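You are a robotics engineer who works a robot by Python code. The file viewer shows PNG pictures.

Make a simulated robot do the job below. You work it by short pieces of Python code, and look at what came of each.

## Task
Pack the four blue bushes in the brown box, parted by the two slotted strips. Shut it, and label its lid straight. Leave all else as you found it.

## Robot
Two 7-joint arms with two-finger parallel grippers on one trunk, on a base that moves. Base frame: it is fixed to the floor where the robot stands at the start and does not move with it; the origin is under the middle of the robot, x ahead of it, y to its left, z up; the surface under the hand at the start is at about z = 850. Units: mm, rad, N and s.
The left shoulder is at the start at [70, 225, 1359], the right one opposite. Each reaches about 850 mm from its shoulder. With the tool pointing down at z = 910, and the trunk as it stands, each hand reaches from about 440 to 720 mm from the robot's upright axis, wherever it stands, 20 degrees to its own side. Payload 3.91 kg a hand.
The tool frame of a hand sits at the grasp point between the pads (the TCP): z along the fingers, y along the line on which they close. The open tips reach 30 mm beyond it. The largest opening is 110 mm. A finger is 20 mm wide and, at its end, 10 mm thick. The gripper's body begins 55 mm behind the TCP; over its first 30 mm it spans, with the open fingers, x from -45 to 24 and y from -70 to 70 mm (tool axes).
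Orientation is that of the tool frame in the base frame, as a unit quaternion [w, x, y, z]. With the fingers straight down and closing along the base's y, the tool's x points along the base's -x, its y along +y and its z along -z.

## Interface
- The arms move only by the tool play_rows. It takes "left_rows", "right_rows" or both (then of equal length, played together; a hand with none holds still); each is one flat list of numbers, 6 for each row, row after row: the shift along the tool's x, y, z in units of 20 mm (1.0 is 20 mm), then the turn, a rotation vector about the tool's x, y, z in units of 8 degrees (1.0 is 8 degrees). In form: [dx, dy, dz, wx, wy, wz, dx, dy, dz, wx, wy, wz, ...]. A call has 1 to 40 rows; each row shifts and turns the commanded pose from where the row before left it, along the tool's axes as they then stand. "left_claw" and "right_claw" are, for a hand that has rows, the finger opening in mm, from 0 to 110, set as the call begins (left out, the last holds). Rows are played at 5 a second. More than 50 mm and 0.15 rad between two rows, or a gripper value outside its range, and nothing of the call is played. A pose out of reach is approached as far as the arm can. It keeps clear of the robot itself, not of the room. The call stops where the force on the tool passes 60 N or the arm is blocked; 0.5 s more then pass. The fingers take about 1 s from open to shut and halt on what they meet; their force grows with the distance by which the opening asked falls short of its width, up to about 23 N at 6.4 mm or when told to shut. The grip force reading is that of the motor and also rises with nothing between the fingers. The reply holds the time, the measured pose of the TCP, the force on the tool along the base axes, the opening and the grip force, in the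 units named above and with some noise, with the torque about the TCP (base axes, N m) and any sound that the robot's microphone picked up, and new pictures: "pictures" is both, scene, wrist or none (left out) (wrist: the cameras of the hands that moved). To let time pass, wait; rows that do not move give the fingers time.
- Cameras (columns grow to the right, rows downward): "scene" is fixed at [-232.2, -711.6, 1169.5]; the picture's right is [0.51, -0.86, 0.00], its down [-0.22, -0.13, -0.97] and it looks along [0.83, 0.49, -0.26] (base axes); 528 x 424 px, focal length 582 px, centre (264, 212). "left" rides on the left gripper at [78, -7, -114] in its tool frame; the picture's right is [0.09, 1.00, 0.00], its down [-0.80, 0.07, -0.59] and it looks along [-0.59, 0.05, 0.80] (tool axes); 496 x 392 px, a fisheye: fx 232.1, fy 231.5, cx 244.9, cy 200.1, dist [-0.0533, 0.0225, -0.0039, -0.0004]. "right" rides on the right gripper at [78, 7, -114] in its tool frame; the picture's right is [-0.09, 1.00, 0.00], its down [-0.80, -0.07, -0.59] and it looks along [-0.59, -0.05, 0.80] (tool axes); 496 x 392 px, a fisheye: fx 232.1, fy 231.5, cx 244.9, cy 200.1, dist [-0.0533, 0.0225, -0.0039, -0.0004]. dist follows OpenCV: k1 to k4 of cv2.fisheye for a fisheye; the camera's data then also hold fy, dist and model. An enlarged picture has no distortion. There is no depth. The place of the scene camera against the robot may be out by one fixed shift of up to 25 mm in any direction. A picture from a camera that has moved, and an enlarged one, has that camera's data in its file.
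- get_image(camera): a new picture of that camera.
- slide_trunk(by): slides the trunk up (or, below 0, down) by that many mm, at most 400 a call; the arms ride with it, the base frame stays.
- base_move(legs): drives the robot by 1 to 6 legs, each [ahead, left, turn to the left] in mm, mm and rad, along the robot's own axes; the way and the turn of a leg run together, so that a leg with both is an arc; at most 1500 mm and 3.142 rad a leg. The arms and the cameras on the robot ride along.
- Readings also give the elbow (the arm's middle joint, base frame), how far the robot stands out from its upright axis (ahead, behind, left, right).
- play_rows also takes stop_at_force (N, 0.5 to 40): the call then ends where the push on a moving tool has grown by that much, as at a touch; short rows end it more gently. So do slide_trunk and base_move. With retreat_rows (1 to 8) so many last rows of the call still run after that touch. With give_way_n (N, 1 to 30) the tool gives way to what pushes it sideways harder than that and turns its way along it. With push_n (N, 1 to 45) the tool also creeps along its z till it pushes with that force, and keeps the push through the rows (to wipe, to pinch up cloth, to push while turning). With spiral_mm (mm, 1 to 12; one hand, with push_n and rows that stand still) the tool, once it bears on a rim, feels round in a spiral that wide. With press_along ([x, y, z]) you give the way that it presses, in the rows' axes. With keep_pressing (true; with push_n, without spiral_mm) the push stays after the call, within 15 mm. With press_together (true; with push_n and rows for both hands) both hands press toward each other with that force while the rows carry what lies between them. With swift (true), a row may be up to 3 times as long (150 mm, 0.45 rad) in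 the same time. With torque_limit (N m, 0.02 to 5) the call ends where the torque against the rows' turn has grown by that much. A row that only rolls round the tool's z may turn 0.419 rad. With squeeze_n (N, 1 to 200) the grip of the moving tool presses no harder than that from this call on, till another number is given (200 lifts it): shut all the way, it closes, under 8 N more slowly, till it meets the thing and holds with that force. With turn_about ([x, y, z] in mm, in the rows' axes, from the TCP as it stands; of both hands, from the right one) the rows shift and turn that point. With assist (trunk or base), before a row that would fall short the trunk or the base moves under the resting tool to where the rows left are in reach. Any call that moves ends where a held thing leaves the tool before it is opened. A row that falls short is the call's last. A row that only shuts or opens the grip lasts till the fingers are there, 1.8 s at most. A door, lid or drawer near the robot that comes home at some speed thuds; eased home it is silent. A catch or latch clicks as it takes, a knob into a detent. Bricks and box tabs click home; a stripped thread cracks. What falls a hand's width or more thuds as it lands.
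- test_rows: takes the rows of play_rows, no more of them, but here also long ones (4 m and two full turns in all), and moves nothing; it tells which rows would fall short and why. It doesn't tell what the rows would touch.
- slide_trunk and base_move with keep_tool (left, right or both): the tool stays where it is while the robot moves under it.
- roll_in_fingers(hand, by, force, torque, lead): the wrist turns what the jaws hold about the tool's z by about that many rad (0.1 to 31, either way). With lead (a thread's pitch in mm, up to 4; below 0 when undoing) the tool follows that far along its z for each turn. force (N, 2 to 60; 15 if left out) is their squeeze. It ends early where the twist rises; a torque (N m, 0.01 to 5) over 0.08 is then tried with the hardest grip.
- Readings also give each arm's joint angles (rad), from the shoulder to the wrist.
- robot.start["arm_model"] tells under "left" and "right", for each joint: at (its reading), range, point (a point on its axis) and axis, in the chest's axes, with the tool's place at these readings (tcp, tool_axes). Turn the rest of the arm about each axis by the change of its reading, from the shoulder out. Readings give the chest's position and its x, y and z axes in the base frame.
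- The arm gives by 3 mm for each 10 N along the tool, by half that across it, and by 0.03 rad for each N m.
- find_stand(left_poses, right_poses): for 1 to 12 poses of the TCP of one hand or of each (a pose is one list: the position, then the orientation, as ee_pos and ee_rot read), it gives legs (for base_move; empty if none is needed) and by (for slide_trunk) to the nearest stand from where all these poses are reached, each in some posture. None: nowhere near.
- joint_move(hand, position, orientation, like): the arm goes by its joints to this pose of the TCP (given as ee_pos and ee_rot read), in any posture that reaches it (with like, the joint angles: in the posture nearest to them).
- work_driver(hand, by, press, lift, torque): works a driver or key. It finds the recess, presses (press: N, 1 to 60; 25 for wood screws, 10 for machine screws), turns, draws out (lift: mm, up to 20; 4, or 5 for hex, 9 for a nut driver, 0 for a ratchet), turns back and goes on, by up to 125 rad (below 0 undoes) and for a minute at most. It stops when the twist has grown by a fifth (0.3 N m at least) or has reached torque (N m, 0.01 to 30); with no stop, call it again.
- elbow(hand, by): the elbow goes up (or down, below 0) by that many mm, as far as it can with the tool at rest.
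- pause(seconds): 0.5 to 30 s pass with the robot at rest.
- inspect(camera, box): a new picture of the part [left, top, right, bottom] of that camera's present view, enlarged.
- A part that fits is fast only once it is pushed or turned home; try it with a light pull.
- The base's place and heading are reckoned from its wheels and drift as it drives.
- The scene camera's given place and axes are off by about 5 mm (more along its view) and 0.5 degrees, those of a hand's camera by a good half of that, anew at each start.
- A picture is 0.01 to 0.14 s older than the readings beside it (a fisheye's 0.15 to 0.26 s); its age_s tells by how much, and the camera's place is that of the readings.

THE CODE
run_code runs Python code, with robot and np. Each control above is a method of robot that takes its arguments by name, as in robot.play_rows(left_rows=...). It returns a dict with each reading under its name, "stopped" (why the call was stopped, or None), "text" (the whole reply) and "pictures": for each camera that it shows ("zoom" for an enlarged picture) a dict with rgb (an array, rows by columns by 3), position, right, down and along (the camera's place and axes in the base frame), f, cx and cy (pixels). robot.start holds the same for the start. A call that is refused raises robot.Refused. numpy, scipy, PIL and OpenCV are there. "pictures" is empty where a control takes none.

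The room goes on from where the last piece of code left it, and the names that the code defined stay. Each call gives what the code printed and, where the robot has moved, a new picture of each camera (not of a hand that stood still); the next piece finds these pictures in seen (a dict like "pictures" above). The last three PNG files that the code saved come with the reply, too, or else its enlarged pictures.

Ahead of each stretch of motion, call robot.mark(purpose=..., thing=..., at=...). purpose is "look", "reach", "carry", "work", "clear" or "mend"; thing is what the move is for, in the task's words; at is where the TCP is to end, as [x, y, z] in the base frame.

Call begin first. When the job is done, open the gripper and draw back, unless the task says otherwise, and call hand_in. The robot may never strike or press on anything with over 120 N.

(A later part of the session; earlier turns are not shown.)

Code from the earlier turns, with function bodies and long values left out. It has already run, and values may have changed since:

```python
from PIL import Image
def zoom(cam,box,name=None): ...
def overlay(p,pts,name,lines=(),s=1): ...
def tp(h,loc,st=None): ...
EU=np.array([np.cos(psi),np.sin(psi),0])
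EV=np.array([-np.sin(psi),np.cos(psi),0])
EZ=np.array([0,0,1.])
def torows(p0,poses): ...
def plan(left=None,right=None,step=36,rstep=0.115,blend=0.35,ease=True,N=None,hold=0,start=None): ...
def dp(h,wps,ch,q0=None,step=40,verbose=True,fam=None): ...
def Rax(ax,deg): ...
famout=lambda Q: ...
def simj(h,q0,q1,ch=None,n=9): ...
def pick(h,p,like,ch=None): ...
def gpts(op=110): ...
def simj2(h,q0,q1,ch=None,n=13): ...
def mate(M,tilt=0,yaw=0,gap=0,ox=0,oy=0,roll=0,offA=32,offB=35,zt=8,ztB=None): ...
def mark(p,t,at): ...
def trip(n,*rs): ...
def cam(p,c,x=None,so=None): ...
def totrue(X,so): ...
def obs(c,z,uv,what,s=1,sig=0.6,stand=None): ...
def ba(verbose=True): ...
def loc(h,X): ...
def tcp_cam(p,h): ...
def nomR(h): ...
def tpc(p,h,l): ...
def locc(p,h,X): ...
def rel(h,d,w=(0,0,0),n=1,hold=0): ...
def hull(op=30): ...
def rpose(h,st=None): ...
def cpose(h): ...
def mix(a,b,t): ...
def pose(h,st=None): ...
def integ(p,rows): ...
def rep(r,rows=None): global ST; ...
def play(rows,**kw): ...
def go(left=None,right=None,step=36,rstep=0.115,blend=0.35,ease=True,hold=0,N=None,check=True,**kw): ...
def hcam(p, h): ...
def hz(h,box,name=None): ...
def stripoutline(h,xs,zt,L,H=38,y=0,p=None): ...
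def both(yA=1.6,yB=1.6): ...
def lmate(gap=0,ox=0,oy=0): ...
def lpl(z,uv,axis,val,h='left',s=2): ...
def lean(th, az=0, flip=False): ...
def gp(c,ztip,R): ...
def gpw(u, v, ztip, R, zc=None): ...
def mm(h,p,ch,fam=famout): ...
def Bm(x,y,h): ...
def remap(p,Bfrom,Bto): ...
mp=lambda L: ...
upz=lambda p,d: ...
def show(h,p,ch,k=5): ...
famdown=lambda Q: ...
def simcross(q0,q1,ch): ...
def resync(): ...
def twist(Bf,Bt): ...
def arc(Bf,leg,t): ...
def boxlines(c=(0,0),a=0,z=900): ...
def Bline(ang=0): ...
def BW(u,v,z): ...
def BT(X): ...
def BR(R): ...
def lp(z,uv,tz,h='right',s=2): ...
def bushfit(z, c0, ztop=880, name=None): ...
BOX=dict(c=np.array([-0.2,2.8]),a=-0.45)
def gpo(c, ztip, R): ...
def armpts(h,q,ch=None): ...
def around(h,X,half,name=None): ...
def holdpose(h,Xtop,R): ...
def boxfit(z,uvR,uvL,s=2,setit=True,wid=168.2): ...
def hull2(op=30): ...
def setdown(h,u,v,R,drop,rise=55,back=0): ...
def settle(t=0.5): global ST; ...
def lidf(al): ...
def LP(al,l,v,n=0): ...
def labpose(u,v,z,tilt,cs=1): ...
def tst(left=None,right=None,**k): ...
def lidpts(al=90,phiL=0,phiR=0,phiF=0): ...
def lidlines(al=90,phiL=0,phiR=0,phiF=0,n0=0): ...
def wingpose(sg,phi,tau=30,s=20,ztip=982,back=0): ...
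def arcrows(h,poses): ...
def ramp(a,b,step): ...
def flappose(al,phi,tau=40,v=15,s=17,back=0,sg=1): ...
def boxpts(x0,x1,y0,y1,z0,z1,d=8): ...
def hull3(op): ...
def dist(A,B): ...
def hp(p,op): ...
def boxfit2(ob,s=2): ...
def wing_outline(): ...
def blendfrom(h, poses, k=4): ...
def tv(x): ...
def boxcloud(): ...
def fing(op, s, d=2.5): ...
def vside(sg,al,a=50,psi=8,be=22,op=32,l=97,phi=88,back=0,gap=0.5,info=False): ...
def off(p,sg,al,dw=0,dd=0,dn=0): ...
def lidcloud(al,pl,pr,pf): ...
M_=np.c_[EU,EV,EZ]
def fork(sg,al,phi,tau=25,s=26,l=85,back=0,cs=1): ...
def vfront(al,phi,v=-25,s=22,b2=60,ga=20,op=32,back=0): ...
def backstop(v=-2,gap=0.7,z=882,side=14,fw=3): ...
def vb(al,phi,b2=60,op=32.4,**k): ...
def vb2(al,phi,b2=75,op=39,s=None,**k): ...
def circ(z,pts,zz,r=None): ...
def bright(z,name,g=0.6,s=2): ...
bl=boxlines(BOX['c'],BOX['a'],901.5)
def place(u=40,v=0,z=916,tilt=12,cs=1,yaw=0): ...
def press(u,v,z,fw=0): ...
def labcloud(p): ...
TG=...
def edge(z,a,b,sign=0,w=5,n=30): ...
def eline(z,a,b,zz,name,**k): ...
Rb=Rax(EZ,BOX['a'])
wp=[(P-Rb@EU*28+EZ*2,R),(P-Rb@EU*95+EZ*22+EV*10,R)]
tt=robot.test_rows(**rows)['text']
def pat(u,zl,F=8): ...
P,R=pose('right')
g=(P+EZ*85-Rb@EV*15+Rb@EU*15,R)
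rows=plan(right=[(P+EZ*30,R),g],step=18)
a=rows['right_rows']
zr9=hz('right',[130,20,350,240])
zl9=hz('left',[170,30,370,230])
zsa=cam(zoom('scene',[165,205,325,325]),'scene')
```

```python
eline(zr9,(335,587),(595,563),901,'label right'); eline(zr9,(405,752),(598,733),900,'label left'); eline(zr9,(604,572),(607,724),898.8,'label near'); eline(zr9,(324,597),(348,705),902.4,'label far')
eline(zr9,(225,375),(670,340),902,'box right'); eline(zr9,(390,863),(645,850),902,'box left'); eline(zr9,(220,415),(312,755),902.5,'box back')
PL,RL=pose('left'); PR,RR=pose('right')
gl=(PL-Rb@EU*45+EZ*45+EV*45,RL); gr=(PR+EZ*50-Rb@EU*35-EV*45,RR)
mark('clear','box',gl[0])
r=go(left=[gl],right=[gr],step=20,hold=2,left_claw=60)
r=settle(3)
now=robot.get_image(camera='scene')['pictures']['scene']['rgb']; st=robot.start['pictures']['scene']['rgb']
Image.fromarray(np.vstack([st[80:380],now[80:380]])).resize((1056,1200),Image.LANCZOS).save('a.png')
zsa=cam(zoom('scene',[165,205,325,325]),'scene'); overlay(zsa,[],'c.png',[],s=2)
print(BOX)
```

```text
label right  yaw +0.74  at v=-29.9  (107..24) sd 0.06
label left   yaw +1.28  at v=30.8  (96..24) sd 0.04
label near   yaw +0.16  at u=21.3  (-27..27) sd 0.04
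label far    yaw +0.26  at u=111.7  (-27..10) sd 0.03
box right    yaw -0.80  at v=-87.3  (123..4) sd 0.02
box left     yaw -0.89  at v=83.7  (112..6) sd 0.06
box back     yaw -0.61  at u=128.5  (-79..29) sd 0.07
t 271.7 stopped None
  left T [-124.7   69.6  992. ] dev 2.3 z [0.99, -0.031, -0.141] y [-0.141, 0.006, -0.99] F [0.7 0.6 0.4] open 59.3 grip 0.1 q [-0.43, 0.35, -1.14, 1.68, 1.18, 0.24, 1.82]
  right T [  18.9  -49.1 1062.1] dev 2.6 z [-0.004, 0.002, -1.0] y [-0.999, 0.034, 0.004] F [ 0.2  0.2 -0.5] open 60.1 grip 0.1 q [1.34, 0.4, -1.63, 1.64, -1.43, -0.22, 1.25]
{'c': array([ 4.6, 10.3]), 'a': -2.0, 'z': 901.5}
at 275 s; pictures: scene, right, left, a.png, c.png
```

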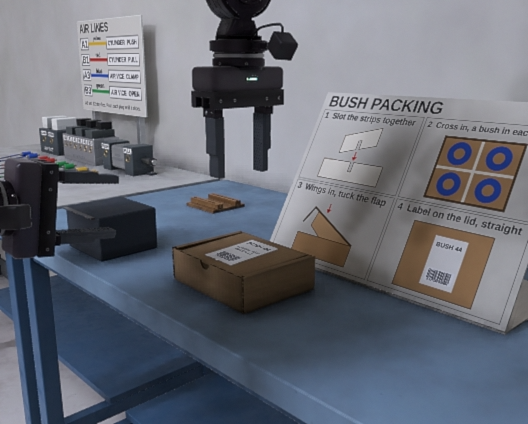

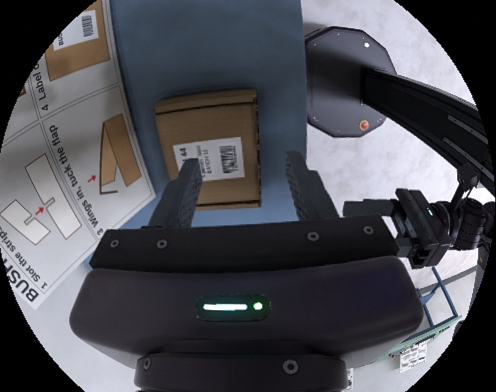

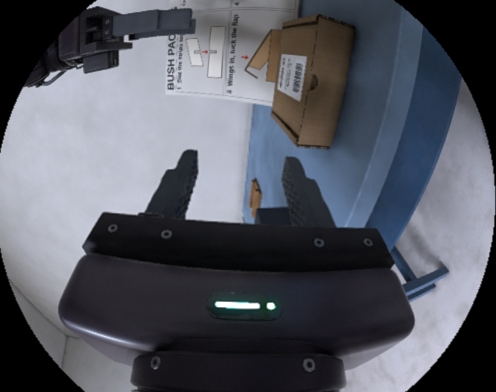

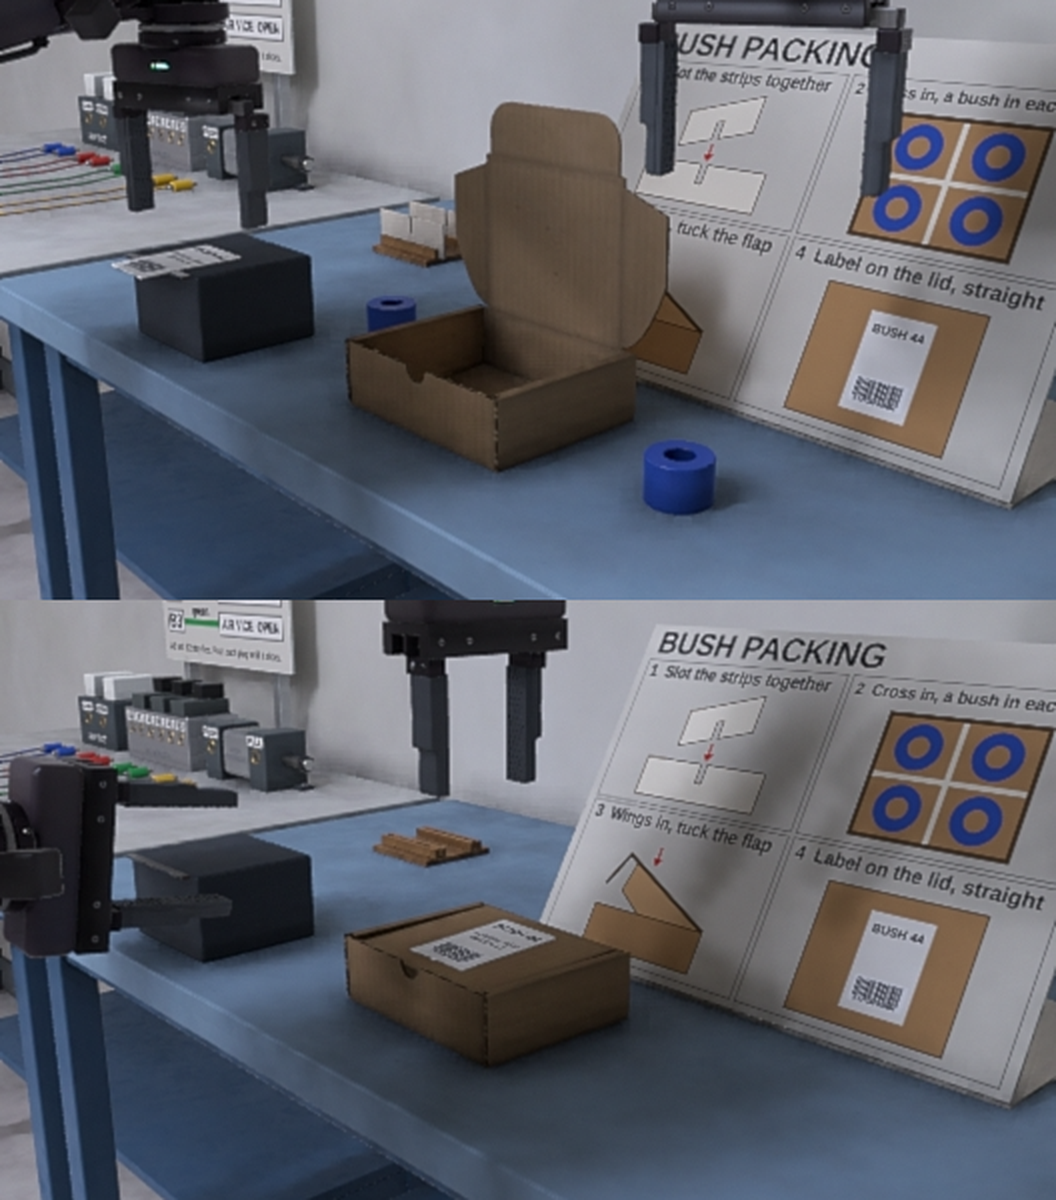

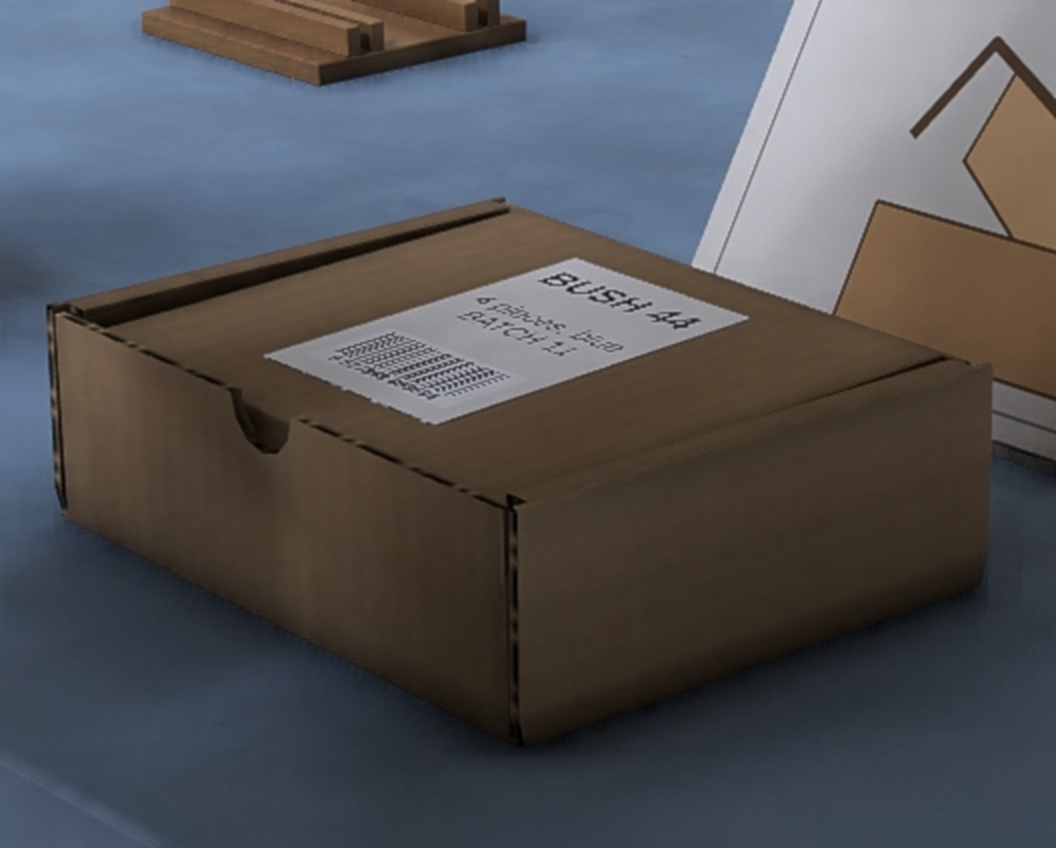

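Request:
hand_in()

```text
Handed in.
```

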